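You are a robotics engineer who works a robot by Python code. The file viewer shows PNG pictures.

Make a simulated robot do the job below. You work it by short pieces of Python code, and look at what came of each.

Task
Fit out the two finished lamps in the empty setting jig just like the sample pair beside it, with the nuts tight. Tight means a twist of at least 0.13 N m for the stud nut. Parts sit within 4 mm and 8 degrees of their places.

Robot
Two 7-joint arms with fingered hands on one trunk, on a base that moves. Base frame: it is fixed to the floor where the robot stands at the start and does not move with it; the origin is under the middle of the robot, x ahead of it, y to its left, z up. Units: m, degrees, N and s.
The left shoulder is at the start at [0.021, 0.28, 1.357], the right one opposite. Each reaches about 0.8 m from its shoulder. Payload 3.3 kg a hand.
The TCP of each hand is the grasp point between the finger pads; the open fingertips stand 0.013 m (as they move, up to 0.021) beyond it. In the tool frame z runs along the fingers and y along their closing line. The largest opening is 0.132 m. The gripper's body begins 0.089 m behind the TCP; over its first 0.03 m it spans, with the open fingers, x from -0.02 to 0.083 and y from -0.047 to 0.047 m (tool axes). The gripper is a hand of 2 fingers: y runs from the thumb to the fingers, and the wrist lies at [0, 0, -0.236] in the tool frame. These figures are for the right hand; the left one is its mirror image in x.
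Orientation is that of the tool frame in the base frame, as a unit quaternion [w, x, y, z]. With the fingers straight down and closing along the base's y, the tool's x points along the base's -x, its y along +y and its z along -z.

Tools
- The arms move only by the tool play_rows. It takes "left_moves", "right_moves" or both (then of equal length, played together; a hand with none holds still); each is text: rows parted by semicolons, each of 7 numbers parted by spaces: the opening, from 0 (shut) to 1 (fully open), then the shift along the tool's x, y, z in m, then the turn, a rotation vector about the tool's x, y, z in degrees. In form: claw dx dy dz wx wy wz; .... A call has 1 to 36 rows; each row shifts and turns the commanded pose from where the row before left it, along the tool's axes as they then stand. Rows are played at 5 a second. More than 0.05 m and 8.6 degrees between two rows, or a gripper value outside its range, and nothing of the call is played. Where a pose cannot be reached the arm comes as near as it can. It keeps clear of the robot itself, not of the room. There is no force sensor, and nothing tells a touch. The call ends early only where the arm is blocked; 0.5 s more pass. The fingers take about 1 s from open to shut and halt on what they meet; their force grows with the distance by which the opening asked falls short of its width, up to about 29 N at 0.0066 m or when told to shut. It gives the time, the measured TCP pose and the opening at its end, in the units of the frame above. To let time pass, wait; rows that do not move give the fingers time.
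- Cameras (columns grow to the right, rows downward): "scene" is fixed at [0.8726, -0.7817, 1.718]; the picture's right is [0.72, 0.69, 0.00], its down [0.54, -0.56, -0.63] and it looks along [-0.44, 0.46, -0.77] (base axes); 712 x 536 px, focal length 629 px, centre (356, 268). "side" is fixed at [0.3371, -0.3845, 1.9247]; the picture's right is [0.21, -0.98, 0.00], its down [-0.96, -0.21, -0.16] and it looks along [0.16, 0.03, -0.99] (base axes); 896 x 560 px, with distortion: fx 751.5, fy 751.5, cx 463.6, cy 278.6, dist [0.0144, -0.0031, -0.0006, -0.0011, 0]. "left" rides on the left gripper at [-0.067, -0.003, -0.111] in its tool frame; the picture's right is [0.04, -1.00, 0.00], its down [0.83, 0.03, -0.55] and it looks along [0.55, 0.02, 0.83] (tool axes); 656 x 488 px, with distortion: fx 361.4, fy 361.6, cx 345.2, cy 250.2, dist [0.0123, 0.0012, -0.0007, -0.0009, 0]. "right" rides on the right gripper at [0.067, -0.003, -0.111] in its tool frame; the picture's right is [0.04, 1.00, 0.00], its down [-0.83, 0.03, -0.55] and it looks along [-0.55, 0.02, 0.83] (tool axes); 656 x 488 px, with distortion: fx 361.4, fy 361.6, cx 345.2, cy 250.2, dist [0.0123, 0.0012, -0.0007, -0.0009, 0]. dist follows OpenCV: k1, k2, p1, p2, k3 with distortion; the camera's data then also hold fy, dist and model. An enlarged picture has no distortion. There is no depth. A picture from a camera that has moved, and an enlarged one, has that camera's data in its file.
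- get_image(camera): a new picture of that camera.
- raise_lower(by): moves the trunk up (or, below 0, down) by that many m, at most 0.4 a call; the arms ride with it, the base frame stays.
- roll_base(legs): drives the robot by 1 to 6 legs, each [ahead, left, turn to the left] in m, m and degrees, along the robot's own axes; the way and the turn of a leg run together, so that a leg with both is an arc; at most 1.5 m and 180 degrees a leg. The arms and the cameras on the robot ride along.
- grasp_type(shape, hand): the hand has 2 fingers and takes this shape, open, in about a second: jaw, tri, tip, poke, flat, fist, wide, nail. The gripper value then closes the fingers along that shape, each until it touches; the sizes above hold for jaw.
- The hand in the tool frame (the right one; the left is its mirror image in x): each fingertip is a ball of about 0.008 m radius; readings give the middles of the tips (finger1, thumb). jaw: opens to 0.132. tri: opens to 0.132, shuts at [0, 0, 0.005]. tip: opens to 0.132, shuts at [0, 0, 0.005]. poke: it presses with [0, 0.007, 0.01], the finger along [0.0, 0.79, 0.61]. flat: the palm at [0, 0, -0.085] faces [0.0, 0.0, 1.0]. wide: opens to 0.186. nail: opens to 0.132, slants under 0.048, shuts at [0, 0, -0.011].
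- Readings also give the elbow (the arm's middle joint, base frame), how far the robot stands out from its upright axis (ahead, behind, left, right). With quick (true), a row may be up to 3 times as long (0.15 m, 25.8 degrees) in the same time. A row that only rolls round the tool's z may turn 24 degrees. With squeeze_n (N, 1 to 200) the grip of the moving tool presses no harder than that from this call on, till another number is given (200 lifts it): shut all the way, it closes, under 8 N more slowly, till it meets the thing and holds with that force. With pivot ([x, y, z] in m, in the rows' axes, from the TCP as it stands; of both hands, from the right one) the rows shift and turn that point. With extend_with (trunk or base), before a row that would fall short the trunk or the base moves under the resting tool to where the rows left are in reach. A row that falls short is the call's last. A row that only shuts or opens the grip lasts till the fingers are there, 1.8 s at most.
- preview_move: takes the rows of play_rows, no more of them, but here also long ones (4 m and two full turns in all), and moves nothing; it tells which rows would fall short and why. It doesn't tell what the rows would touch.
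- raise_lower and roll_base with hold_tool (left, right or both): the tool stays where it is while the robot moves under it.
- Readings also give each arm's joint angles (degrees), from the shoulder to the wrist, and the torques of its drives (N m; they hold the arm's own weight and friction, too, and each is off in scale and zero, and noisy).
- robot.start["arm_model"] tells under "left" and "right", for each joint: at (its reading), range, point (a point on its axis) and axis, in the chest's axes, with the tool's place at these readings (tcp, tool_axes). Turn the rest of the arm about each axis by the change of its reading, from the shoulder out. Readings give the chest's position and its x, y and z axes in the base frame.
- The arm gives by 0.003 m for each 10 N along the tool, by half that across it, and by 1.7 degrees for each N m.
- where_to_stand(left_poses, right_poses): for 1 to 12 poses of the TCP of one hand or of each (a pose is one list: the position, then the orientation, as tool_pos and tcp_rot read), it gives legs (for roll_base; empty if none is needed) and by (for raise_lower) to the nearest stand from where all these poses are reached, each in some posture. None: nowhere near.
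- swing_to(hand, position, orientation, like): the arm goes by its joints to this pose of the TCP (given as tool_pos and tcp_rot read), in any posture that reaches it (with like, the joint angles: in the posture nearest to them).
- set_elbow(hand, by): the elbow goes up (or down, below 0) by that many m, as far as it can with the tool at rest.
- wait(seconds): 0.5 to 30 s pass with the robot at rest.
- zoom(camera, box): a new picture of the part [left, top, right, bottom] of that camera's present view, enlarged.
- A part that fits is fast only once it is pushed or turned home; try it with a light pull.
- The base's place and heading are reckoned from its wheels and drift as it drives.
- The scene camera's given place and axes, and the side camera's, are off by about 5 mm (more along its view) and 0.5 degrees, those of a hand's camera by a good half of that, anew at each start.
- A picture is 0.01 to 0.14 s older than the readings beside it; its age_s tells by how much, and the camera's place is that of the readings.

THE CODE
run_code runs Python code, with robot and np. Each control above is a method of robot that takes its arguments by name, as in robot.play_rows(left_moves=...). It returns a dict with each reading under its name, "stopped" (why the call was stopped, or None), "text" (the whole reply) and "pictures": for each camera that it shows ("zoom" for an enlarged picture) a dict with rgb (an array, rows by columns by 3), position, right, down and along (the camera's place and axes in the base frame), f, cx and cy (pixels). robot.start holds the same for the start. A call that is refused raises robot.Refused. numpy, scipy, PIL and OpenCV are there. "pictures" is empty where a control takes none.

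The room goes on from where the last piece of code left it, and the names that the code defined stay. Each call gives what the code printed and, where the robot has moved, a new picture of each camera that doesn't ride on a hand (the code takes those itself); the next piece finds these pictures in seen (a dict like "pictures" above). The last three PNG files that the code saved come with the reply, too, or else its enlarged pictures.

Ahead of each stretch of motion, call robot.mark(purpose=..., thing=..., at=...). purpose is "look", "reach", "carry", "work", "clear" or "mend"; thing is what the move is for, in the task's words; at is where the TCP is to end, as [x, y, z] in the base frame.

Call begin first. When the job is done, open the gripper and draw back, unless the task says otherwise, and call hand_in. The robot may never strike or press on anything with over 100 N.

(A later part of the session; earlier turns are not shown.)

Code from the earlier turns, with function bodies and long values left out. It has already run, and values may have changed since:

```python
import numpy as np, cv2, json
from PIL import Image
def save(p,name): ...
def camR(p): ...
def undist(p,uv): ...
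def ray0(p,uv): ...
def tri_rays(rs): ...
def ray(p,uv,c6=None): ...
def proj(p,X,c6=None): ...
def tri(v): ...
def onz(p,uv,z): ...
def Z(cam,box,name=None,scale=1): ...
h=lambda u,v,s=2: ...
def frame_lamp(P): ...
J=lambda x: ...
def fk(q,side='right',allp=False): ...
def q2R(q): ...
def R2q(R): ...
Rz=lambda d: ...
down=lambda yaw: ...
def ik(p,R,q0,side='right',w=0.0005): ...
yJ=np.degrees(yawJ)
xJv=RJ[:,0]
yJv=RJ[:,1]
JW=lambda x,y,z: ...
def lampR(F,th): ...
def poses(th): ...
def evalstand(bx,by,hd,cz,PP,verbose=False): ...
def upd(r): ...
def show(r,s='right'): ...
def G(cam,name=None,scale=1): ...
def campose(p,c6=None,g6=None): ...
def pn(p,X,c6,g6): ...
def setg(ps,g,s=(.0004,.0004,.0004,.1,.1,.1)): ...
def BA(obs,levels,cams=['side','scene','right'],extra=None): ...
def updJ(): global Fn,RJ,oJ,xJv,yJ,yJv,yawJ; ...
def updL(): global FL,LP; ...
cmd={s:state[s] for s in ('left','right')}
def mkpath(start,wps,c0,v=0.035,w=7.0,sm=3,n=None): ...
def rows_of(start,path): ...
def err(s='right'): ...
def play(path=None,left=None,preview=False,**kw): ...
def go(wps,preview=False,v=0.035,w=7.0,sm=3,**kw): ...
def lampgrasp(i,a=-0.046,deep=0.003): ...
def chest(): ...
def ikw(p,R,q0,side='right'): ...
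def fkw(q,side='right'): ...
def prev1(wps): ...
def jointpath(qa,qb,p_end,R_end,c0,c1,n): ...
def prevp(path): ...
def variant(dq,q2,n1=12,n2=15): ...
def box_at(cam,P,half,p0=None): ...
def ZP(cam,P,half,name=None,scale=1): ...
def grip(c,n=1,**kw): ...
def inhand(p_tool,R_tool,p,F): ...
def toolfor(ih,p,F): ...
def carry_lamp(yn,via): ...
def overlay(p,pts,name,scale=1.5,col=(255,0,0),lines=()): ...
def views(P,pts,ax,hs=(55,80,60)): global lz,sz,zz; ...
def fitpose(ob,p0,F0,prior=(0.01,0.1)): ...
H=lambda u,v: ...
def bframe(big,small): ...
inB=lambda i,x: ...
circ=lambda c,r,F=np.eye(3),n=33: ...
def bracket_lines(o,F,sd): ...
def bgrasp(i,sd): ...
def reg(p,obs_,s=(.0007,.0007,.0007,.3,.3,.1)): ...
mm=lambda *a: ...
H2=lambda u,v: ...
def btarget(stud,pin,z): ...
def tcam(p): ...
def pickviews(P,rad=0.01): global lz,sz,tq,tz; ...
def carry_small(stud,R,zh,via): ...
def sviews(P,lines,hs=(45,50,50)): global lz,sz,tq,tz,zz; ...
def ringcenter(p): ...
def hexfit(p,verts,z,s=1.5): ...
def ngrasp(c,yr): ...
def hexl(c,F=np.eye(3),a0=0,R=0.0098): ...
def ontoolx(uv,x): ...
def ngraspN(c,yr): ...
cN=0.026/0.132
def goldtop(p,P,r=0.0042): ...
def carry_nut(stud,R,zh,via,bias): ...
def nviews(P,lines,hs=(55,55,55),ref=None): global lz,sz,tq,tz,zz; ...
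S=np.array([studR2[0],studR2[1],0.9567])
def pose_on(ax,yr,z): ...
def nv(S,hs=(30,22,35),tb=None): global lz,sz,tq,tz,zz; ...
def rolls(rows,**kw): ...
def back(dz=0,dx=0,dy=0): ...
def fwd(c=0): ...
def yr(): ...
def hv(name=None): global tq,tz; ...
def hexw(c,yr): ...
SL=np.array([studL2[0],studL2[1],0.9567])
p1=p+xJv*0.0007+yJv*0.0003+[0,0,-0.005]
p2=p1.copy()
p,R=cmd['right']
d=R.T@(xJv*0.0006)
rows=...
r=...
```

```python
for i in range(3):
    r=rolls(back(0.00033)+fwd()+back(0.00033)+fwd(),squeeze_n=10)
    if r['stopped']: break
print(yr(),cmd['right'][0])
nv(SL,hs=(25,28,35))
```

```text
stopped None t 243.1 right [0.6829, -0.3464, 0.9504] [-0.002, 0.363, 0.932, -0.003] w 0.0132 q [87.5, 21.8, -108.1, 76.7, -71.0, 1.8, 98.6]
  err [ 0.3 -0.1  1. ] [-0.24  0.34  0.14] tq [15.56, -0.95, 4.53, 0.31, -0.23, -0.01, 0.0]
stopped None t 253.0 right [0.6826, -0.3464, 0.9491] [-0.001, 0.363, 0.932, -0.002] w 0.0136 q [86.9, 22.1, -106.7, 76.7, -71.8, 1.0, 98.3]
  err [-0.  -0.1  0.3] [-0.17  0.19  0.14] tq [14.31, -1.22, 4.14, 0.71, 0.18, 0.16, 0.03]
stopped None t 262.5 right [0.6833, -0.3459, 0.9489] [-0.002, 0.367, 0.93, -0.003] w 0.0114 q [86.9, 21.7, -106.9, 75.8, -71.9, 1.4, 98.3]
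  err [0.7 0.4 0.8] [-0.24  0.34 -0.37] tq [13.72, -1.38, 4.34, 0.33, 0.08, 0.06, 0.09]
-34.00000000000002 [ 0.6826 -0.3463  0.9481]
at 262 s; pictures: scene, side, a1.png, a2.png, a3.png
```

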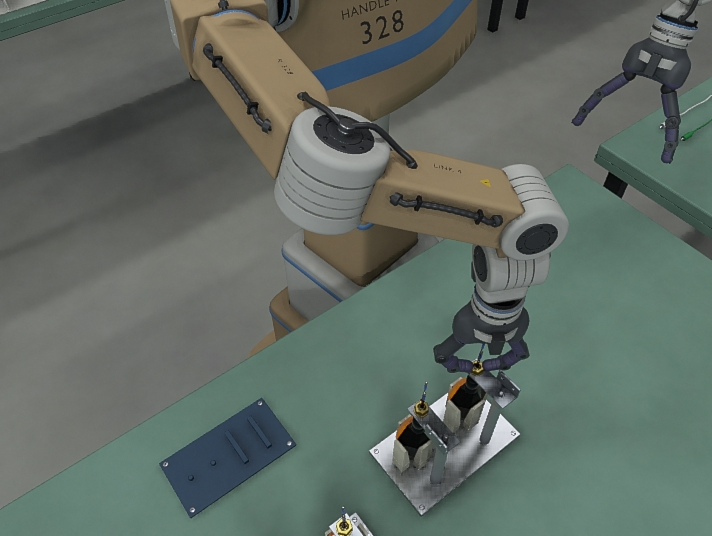

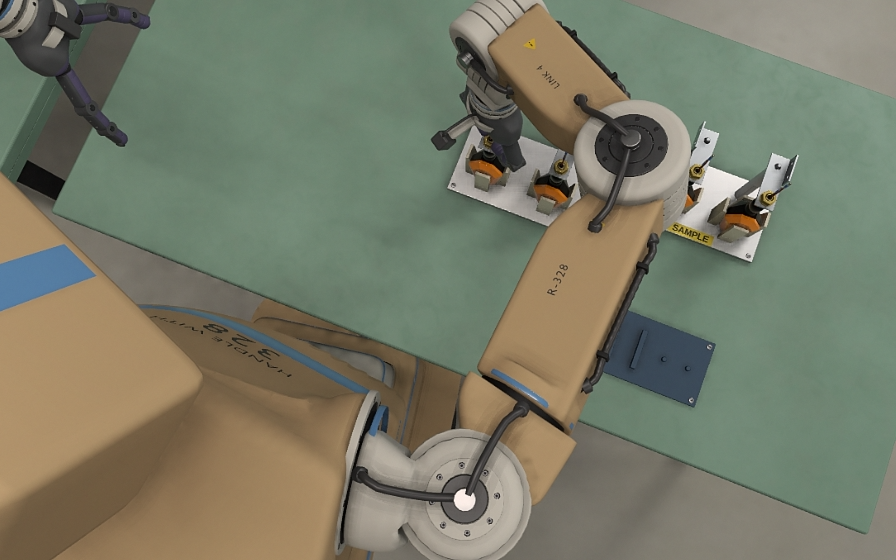

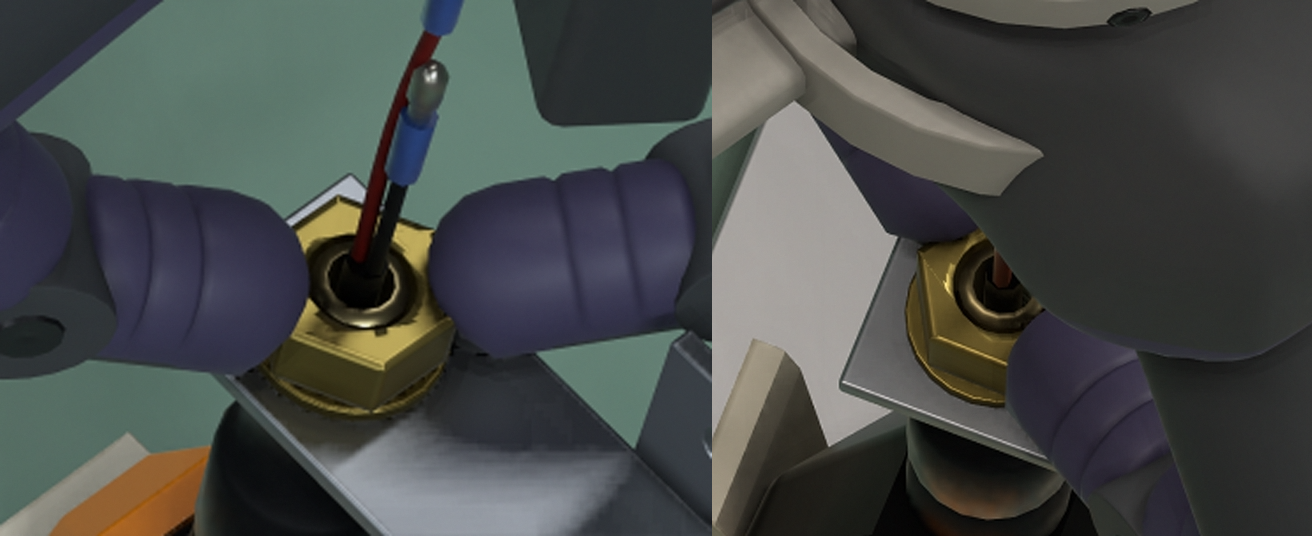

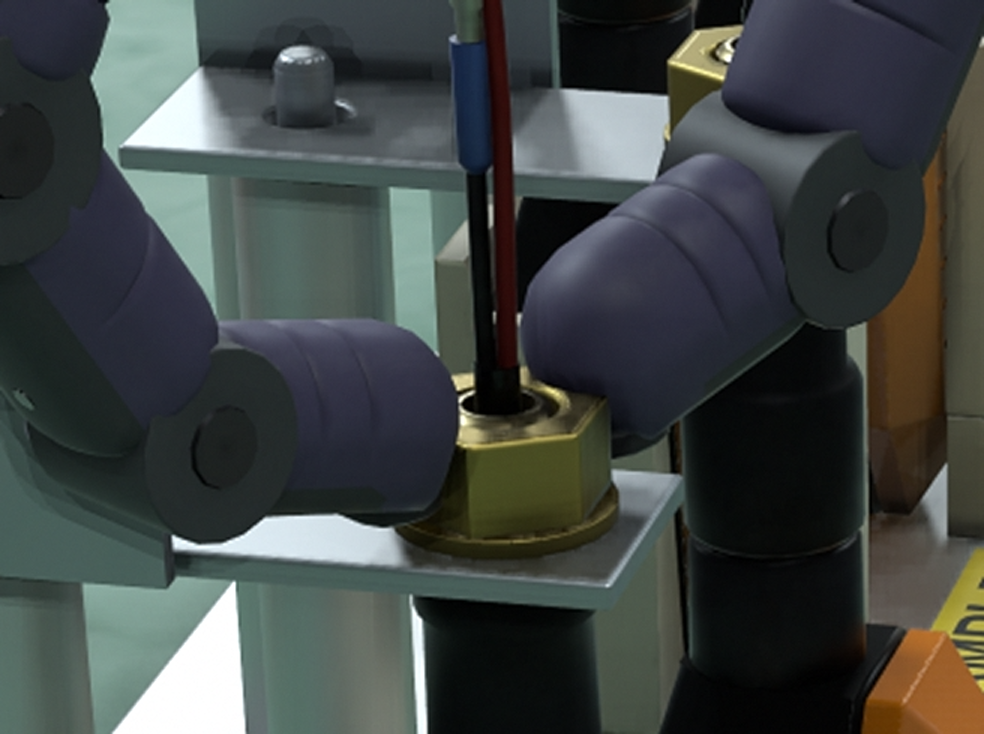

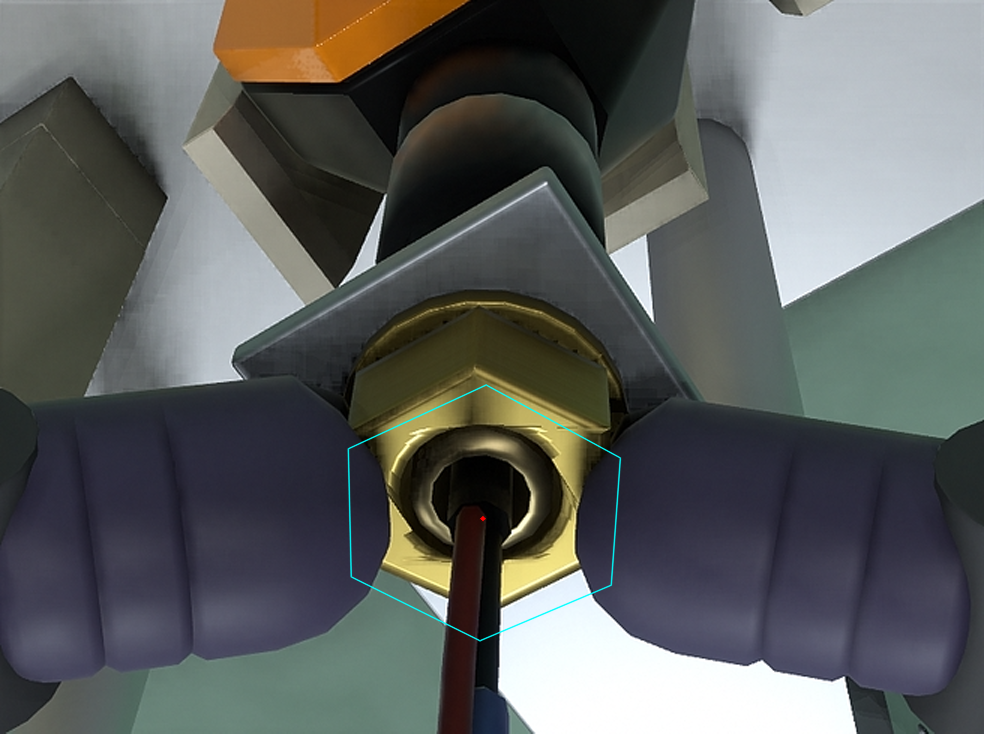

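```python
robot.mark(purpose='work',thing='tighten the left lamp nut',at=[float(x) for x in cmd['right'][0]])
r=rolls(back(0.0002)+[(0,0,0,0,0),(0,0,0,0.0008,8)]+[(0,0,0,0,w) for w in (15,16,15,12,10,10,8)],squeeze_n=26)
ims=[hv()];print(yr())
if r['right_joint torques'][6]<0.29 and r['right_width']<0.0135:
    r=rolls([(0,0,0,0,w) for w in (8,10,8)]);ims.append(hv());print(yr())
nv(SL,hs=(25,28,35))
Image.fromarray(np.hstack(ims)).save('a3.png')
```

```text
stopped None t 267.7 right [0.6832, -0.3452, 0.9495] [0.001, 0.145, 0.989, 0.0] w 0.011 q [87.4, 22.0, -108.3, 76.9, -70.5, 1.6, 72.9]
  err [0.8 1.  2.4] [-0.02 -0.11  0.02] tq [12.15, -0.95, 4.12, 0.58, 0.33, 0.1, 0.18]
-8.000000000000014
stopped None t 268.6 right [0.6834, -0.3454, 0.9494] [-0.001, 0.362, 0.932, -0.004] w 0.011 q [85.9, 21.9, -105.6, 75.5, -72.6, 0.3, 97.1]
  err [0.8 0.9 2.3] [-0.39  0.27  0.25] tq [12.18, -0.96, 4.14, 0.21, 0.18, 0.09, 0.28]
-34.00000000000002
at 269 s; pictures: scene, side, a1.png, a2.png, a3.png
```

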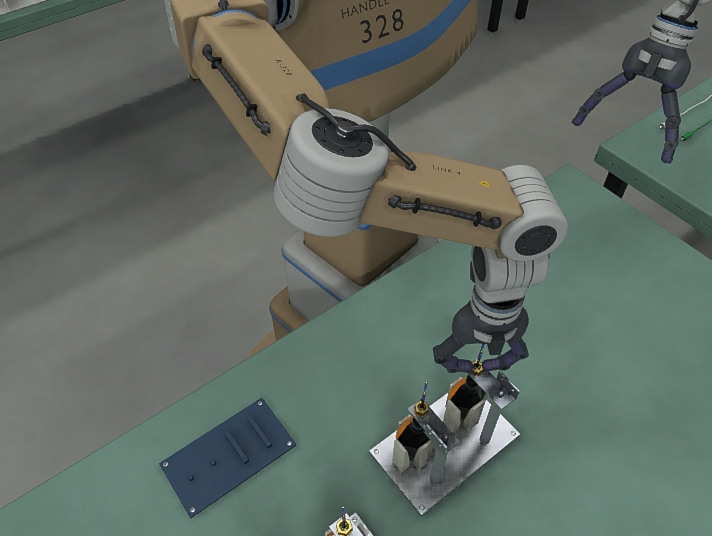

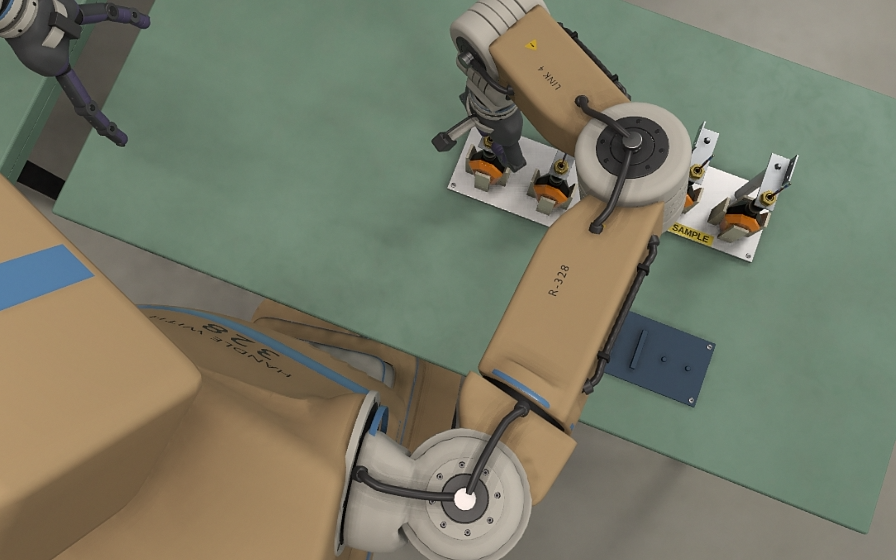

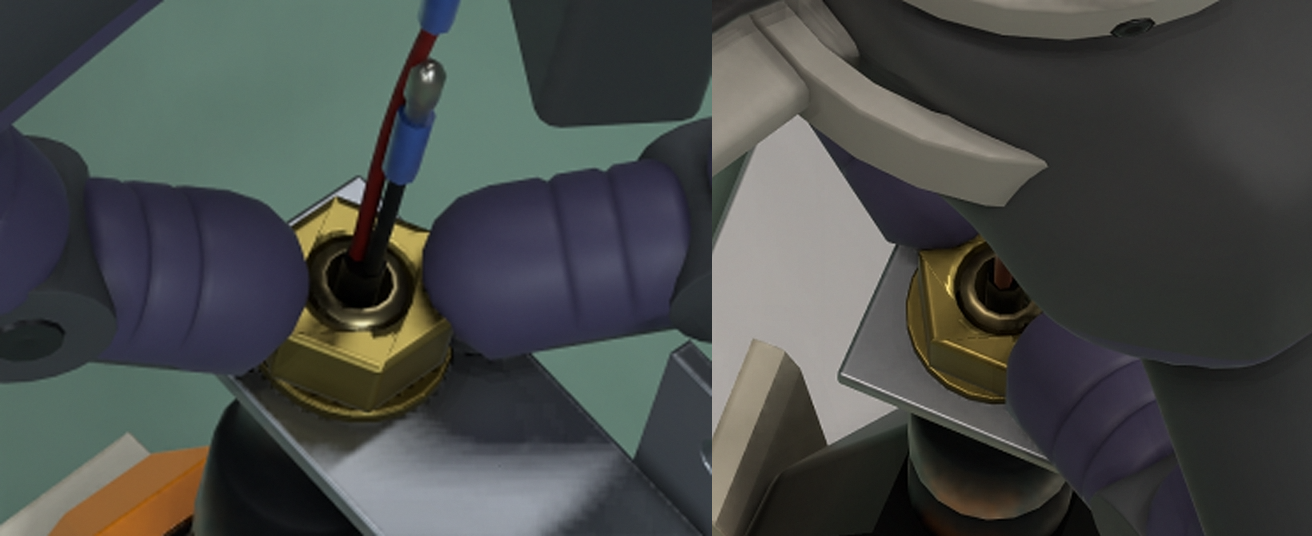

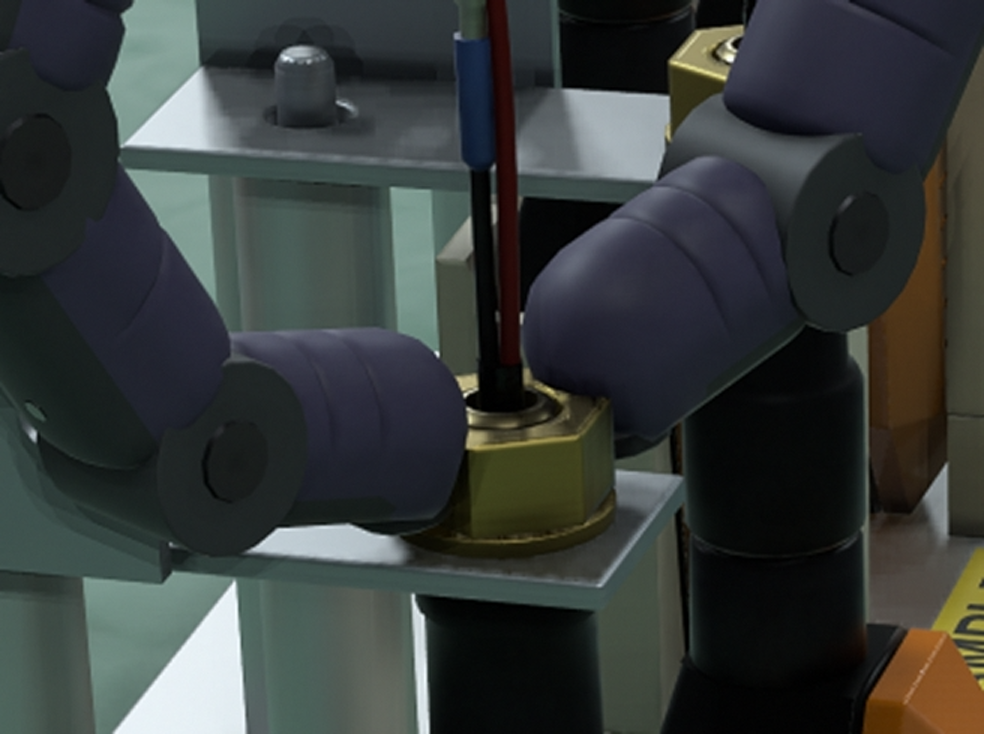

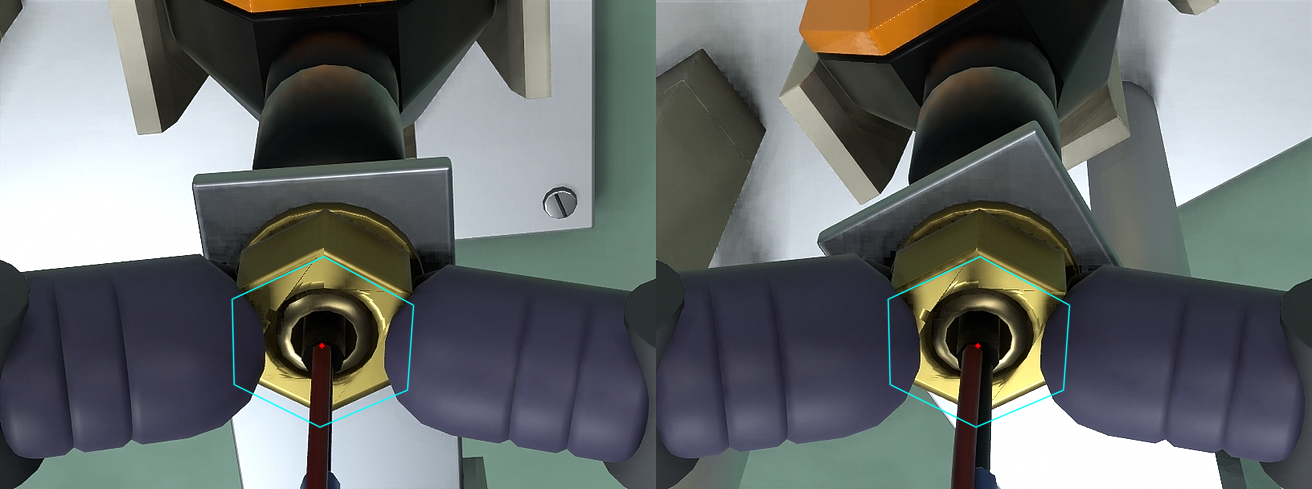

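```python
p,R=cmd['right']
end=np.array([0.54,-0.35,1.11])
robot.mark(purpose='clear',thing='left lamp nut',at=[float(x) for x in end])
wps=[(p+[0,0,0.02],R,cN,0.015),(np.array([p[0],p[1],1.055]),down(yJ-25),cN,0.028),(np.array([0.62,-0.348,1.09]),down(yJ-10),0.5,0.03),(end,down(yJ),1.0,0.03)]
path=[(p,R,cN)]+mkpath(cmd['right'],wps,cN,v=0.035,w=7,sm=3)
print(np.round([list(J(q[0]))+[q[2]*132] for q in path],0))
r=play(path)
M=JW(-30,-50,0.92);Ms=JW(-30,-50,0.92)
a=Z('side',[430,70,820,290],'a1.png',1.6)
b=Z('scene',[350,320,550,520],'a2.png',1.5)
lz=ZP('left',S+[0,0,-0.01],85);Image.fromarray(np.ascontiguousarray(overlay(lz,[],None,1.8)[::-1,::-1])).save('a3.png')
```

```text
[[ -50.    2.  947.   26.]
 [ -50.    2.  950.   26.]
 [ -50.    2.  959.   26.]
 [ -50.    2.  977.   26.]
 [ -50.    2. 1000.   26.]
 [ -50.    2. 1026.   26.]
 [ -56.    1. 1048.   30.]
 [ -71.   -2. 1066.   40.]
 [ -94.   -6. 1080.   55.]
 [-118.  -10. 1090.   73.]
 [-144.  -15. 1098.   94.]
 [-169.  -19. 1105.  114.]
 [-184.  -22. 1109.  127.]
 [-190.  -23. 1110.  132.]]
stopped None t 272.7 right [0.5397, -0.3501, 1.1095] [-0.002, 0.075, 0.997, -0.002] w 0.1315 q [123.2, 33.8, -113.5, 132.5, -68.8, 17.2, 105.4]
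  err [-0.3 -0.1 -0.5] [-0.21  0.25  0.1 ]
at 273 s; pictures: scene, side, a1.png, a2.png, a3.png
```

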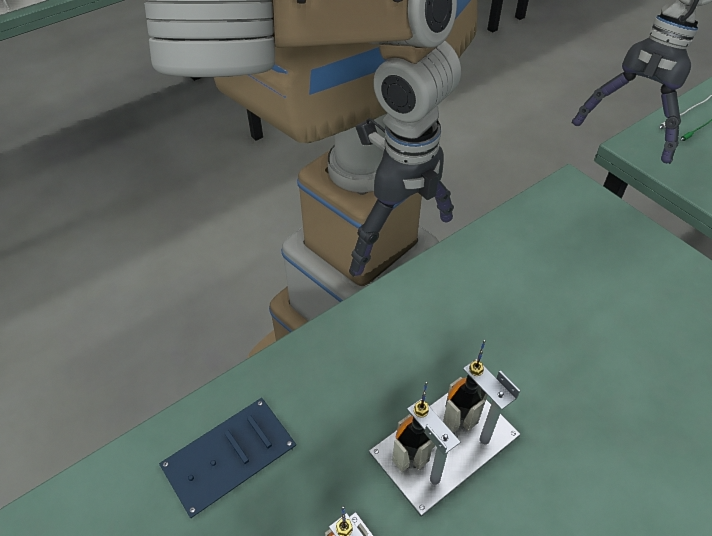

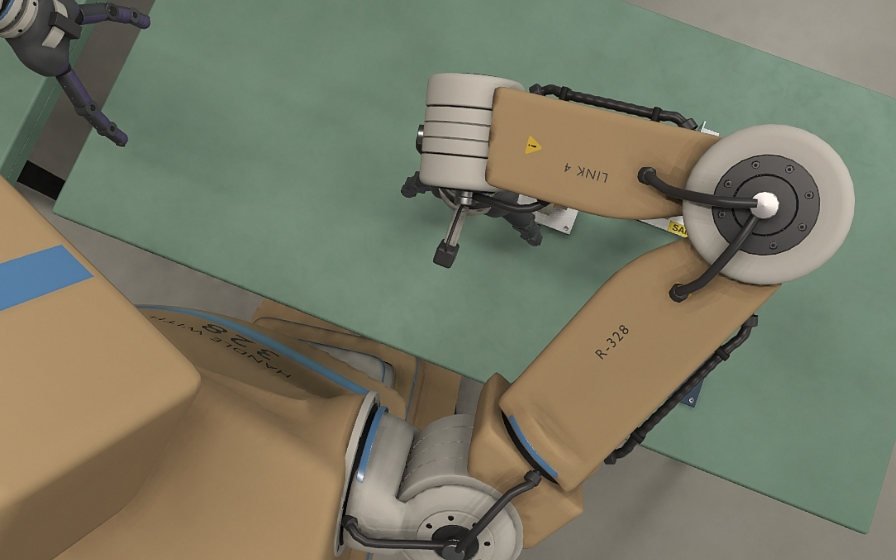

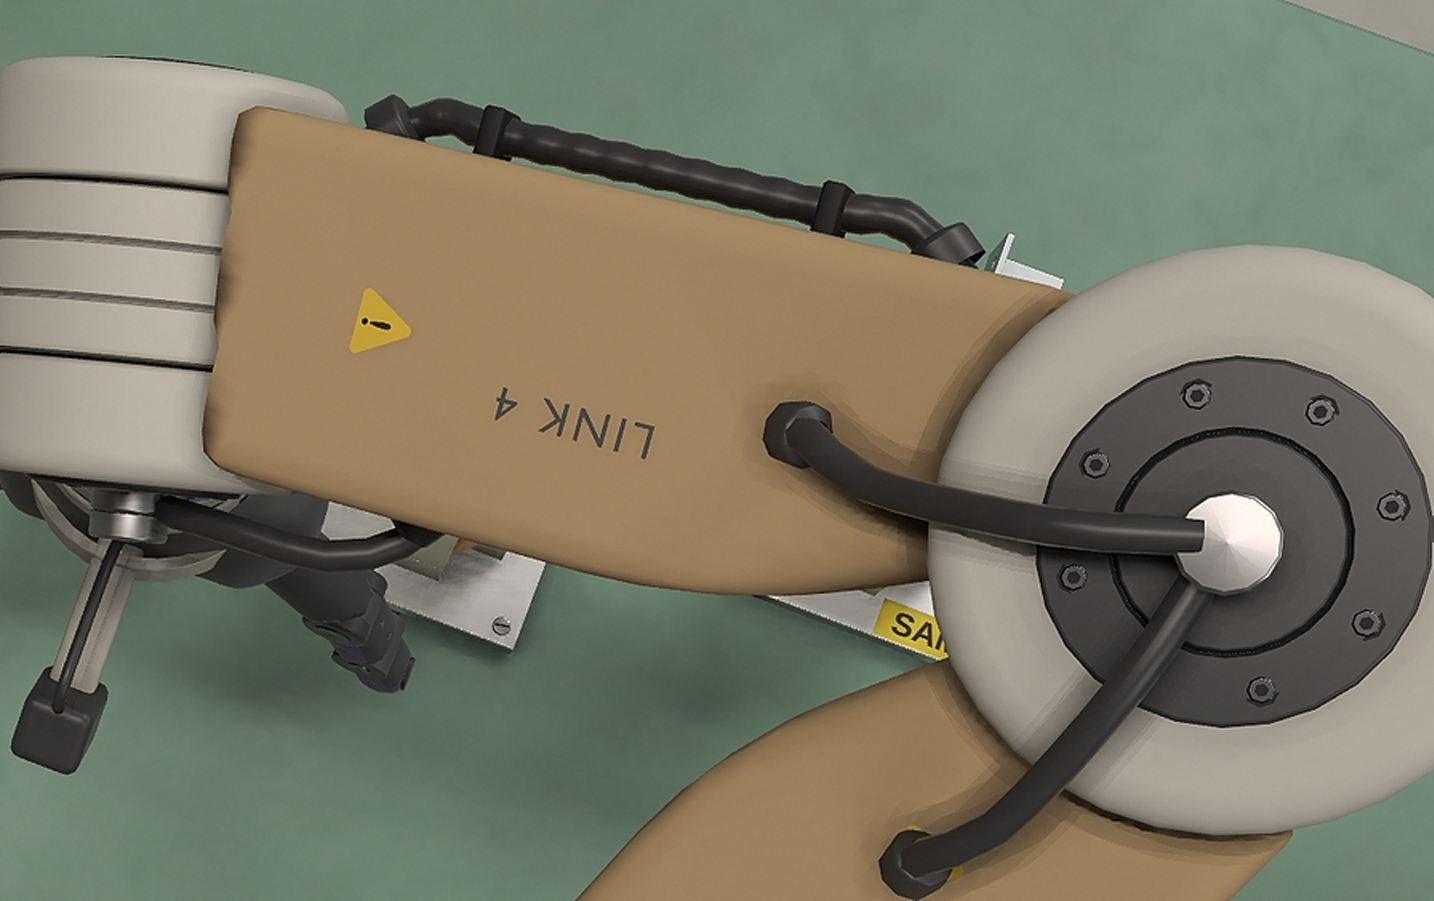

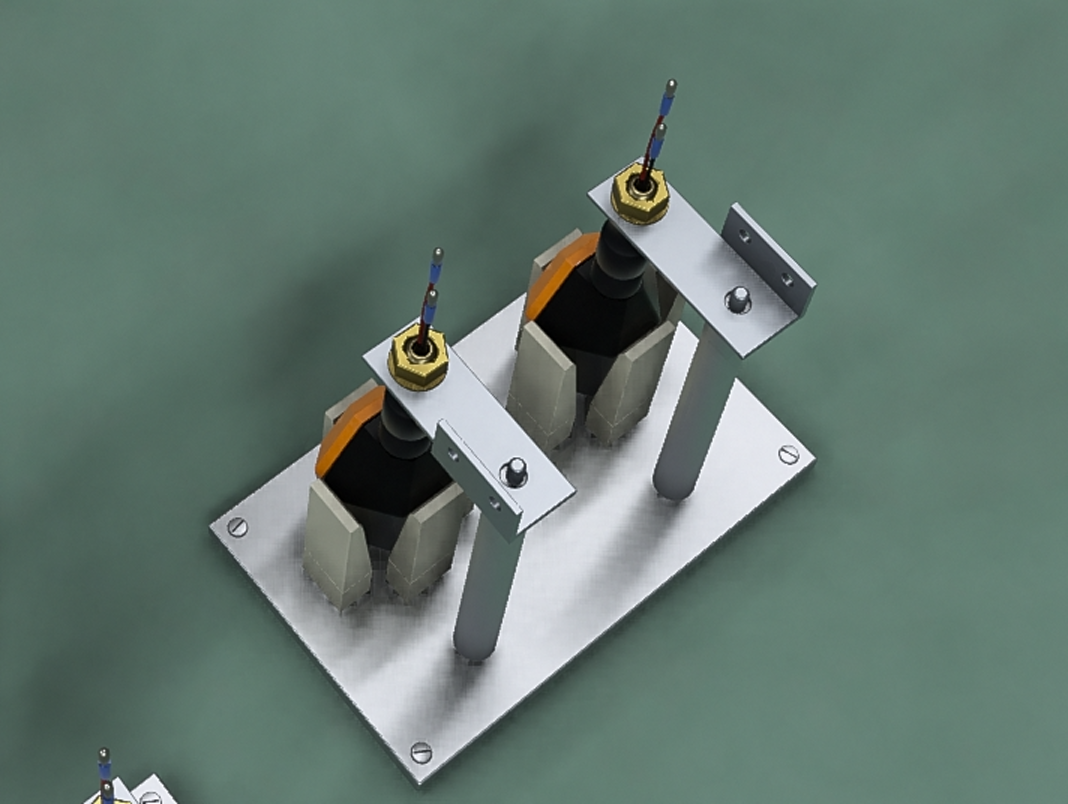

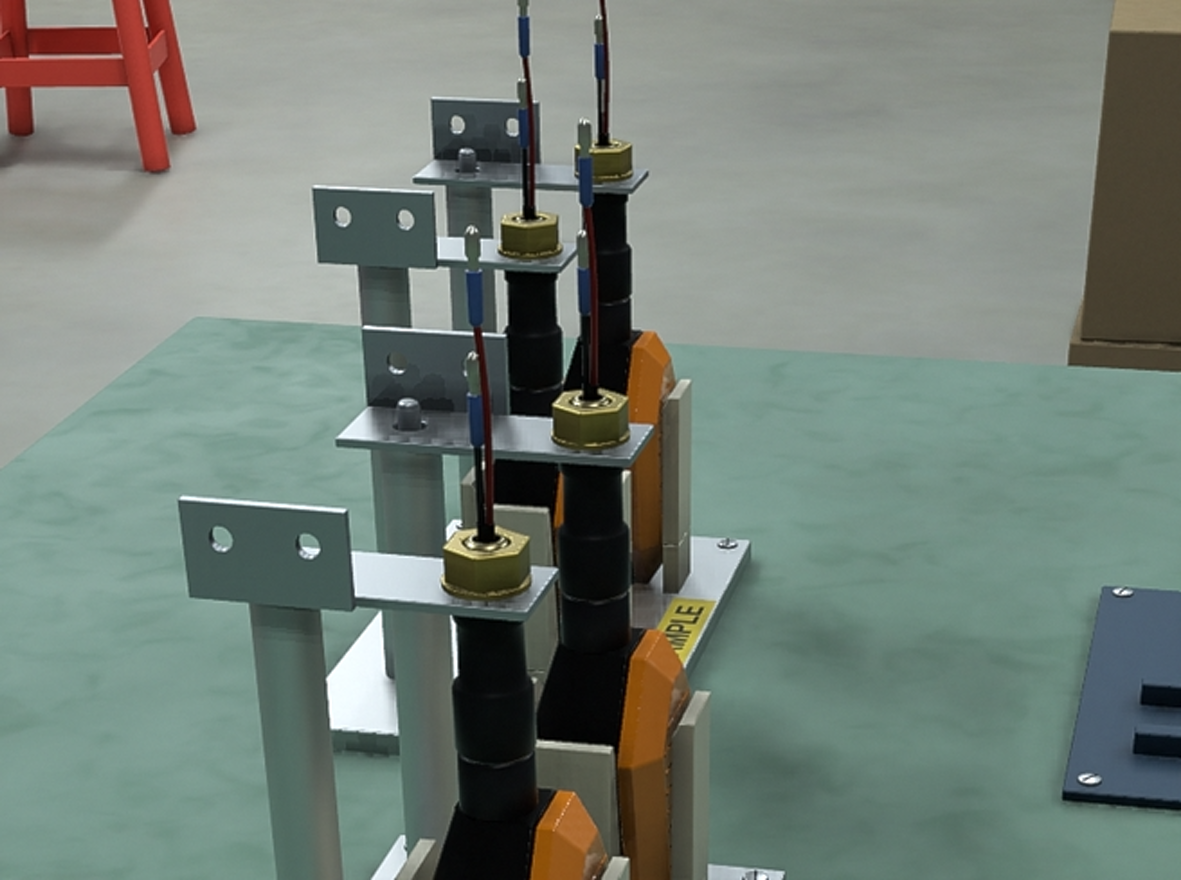

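```python
sz=Z('scene',[350,320,550,520])
def Jp(u,v,z): return J(onz(sz,h(u,v,1.5),z))
print('studL',Jp(643,187,0.9567),'studR',Jp(421,350,0.9567))
for n,a,b in (('L',(587,194),(743,357)),('R',(452,346),(576,491))):
    A=Jp(*a,0.947);B=Jp(*b,0.947);print(n,A,B,'yaw',np.degrees(np.arctan2(B[1]-A[1],B[0]-A[0])))
a=Z('scene',[385,385,455,475],'a1.png',1.3);b=Z('scene',[435,350,505,440],'a2.png',1.3)
l=G('left');Image.fromarray(np.ascontiguousarray(cv2.resize(l['rgb'],None,fx=1.5,fy=1.5)[::-1,::-1])).save('a3.png')
```

```text
studL [-48.2   0.6 956.7] studR [-48.  -99.7 956.7]
L [-61.1 -11.6 947. ] [ 14.9 -13.1 947. ] yaw -1.1306909512379713
R [-46.2 -86.8 947. ] [ 15.7 -89.  947. ] yaw -2.035503721293188
at 273 s; pictures: a1.png, a2.png, a3.png
```

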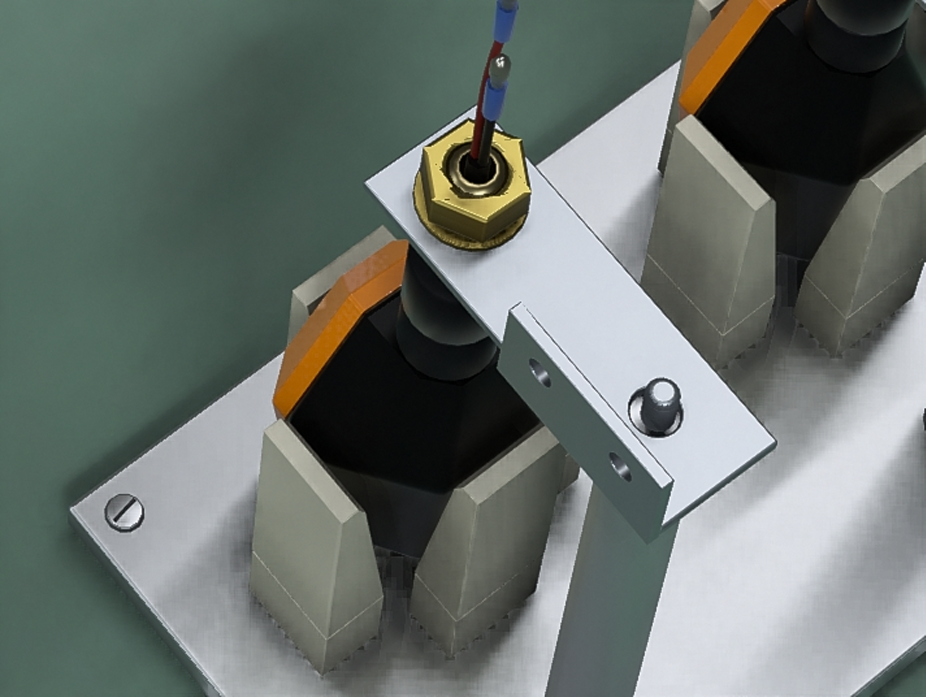

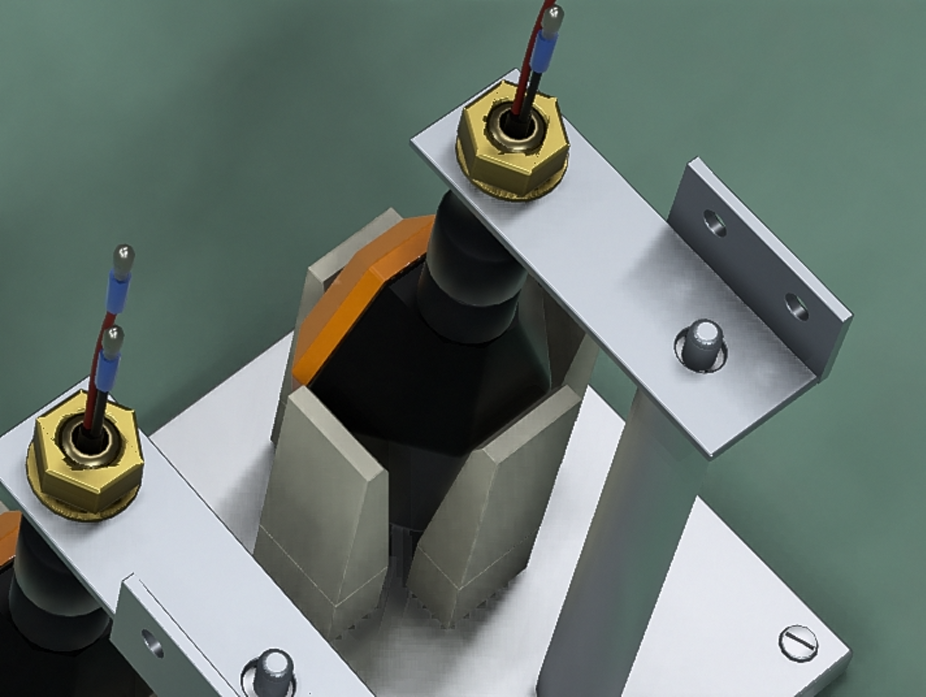

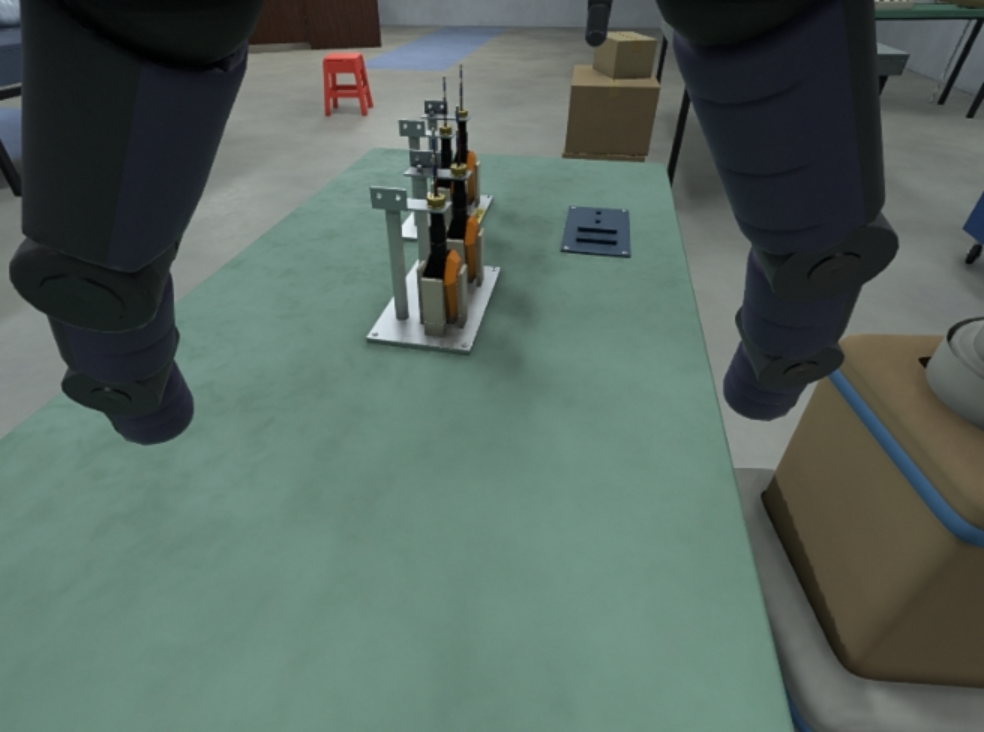

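Request:
hand_in()

```text
Handed in.
```

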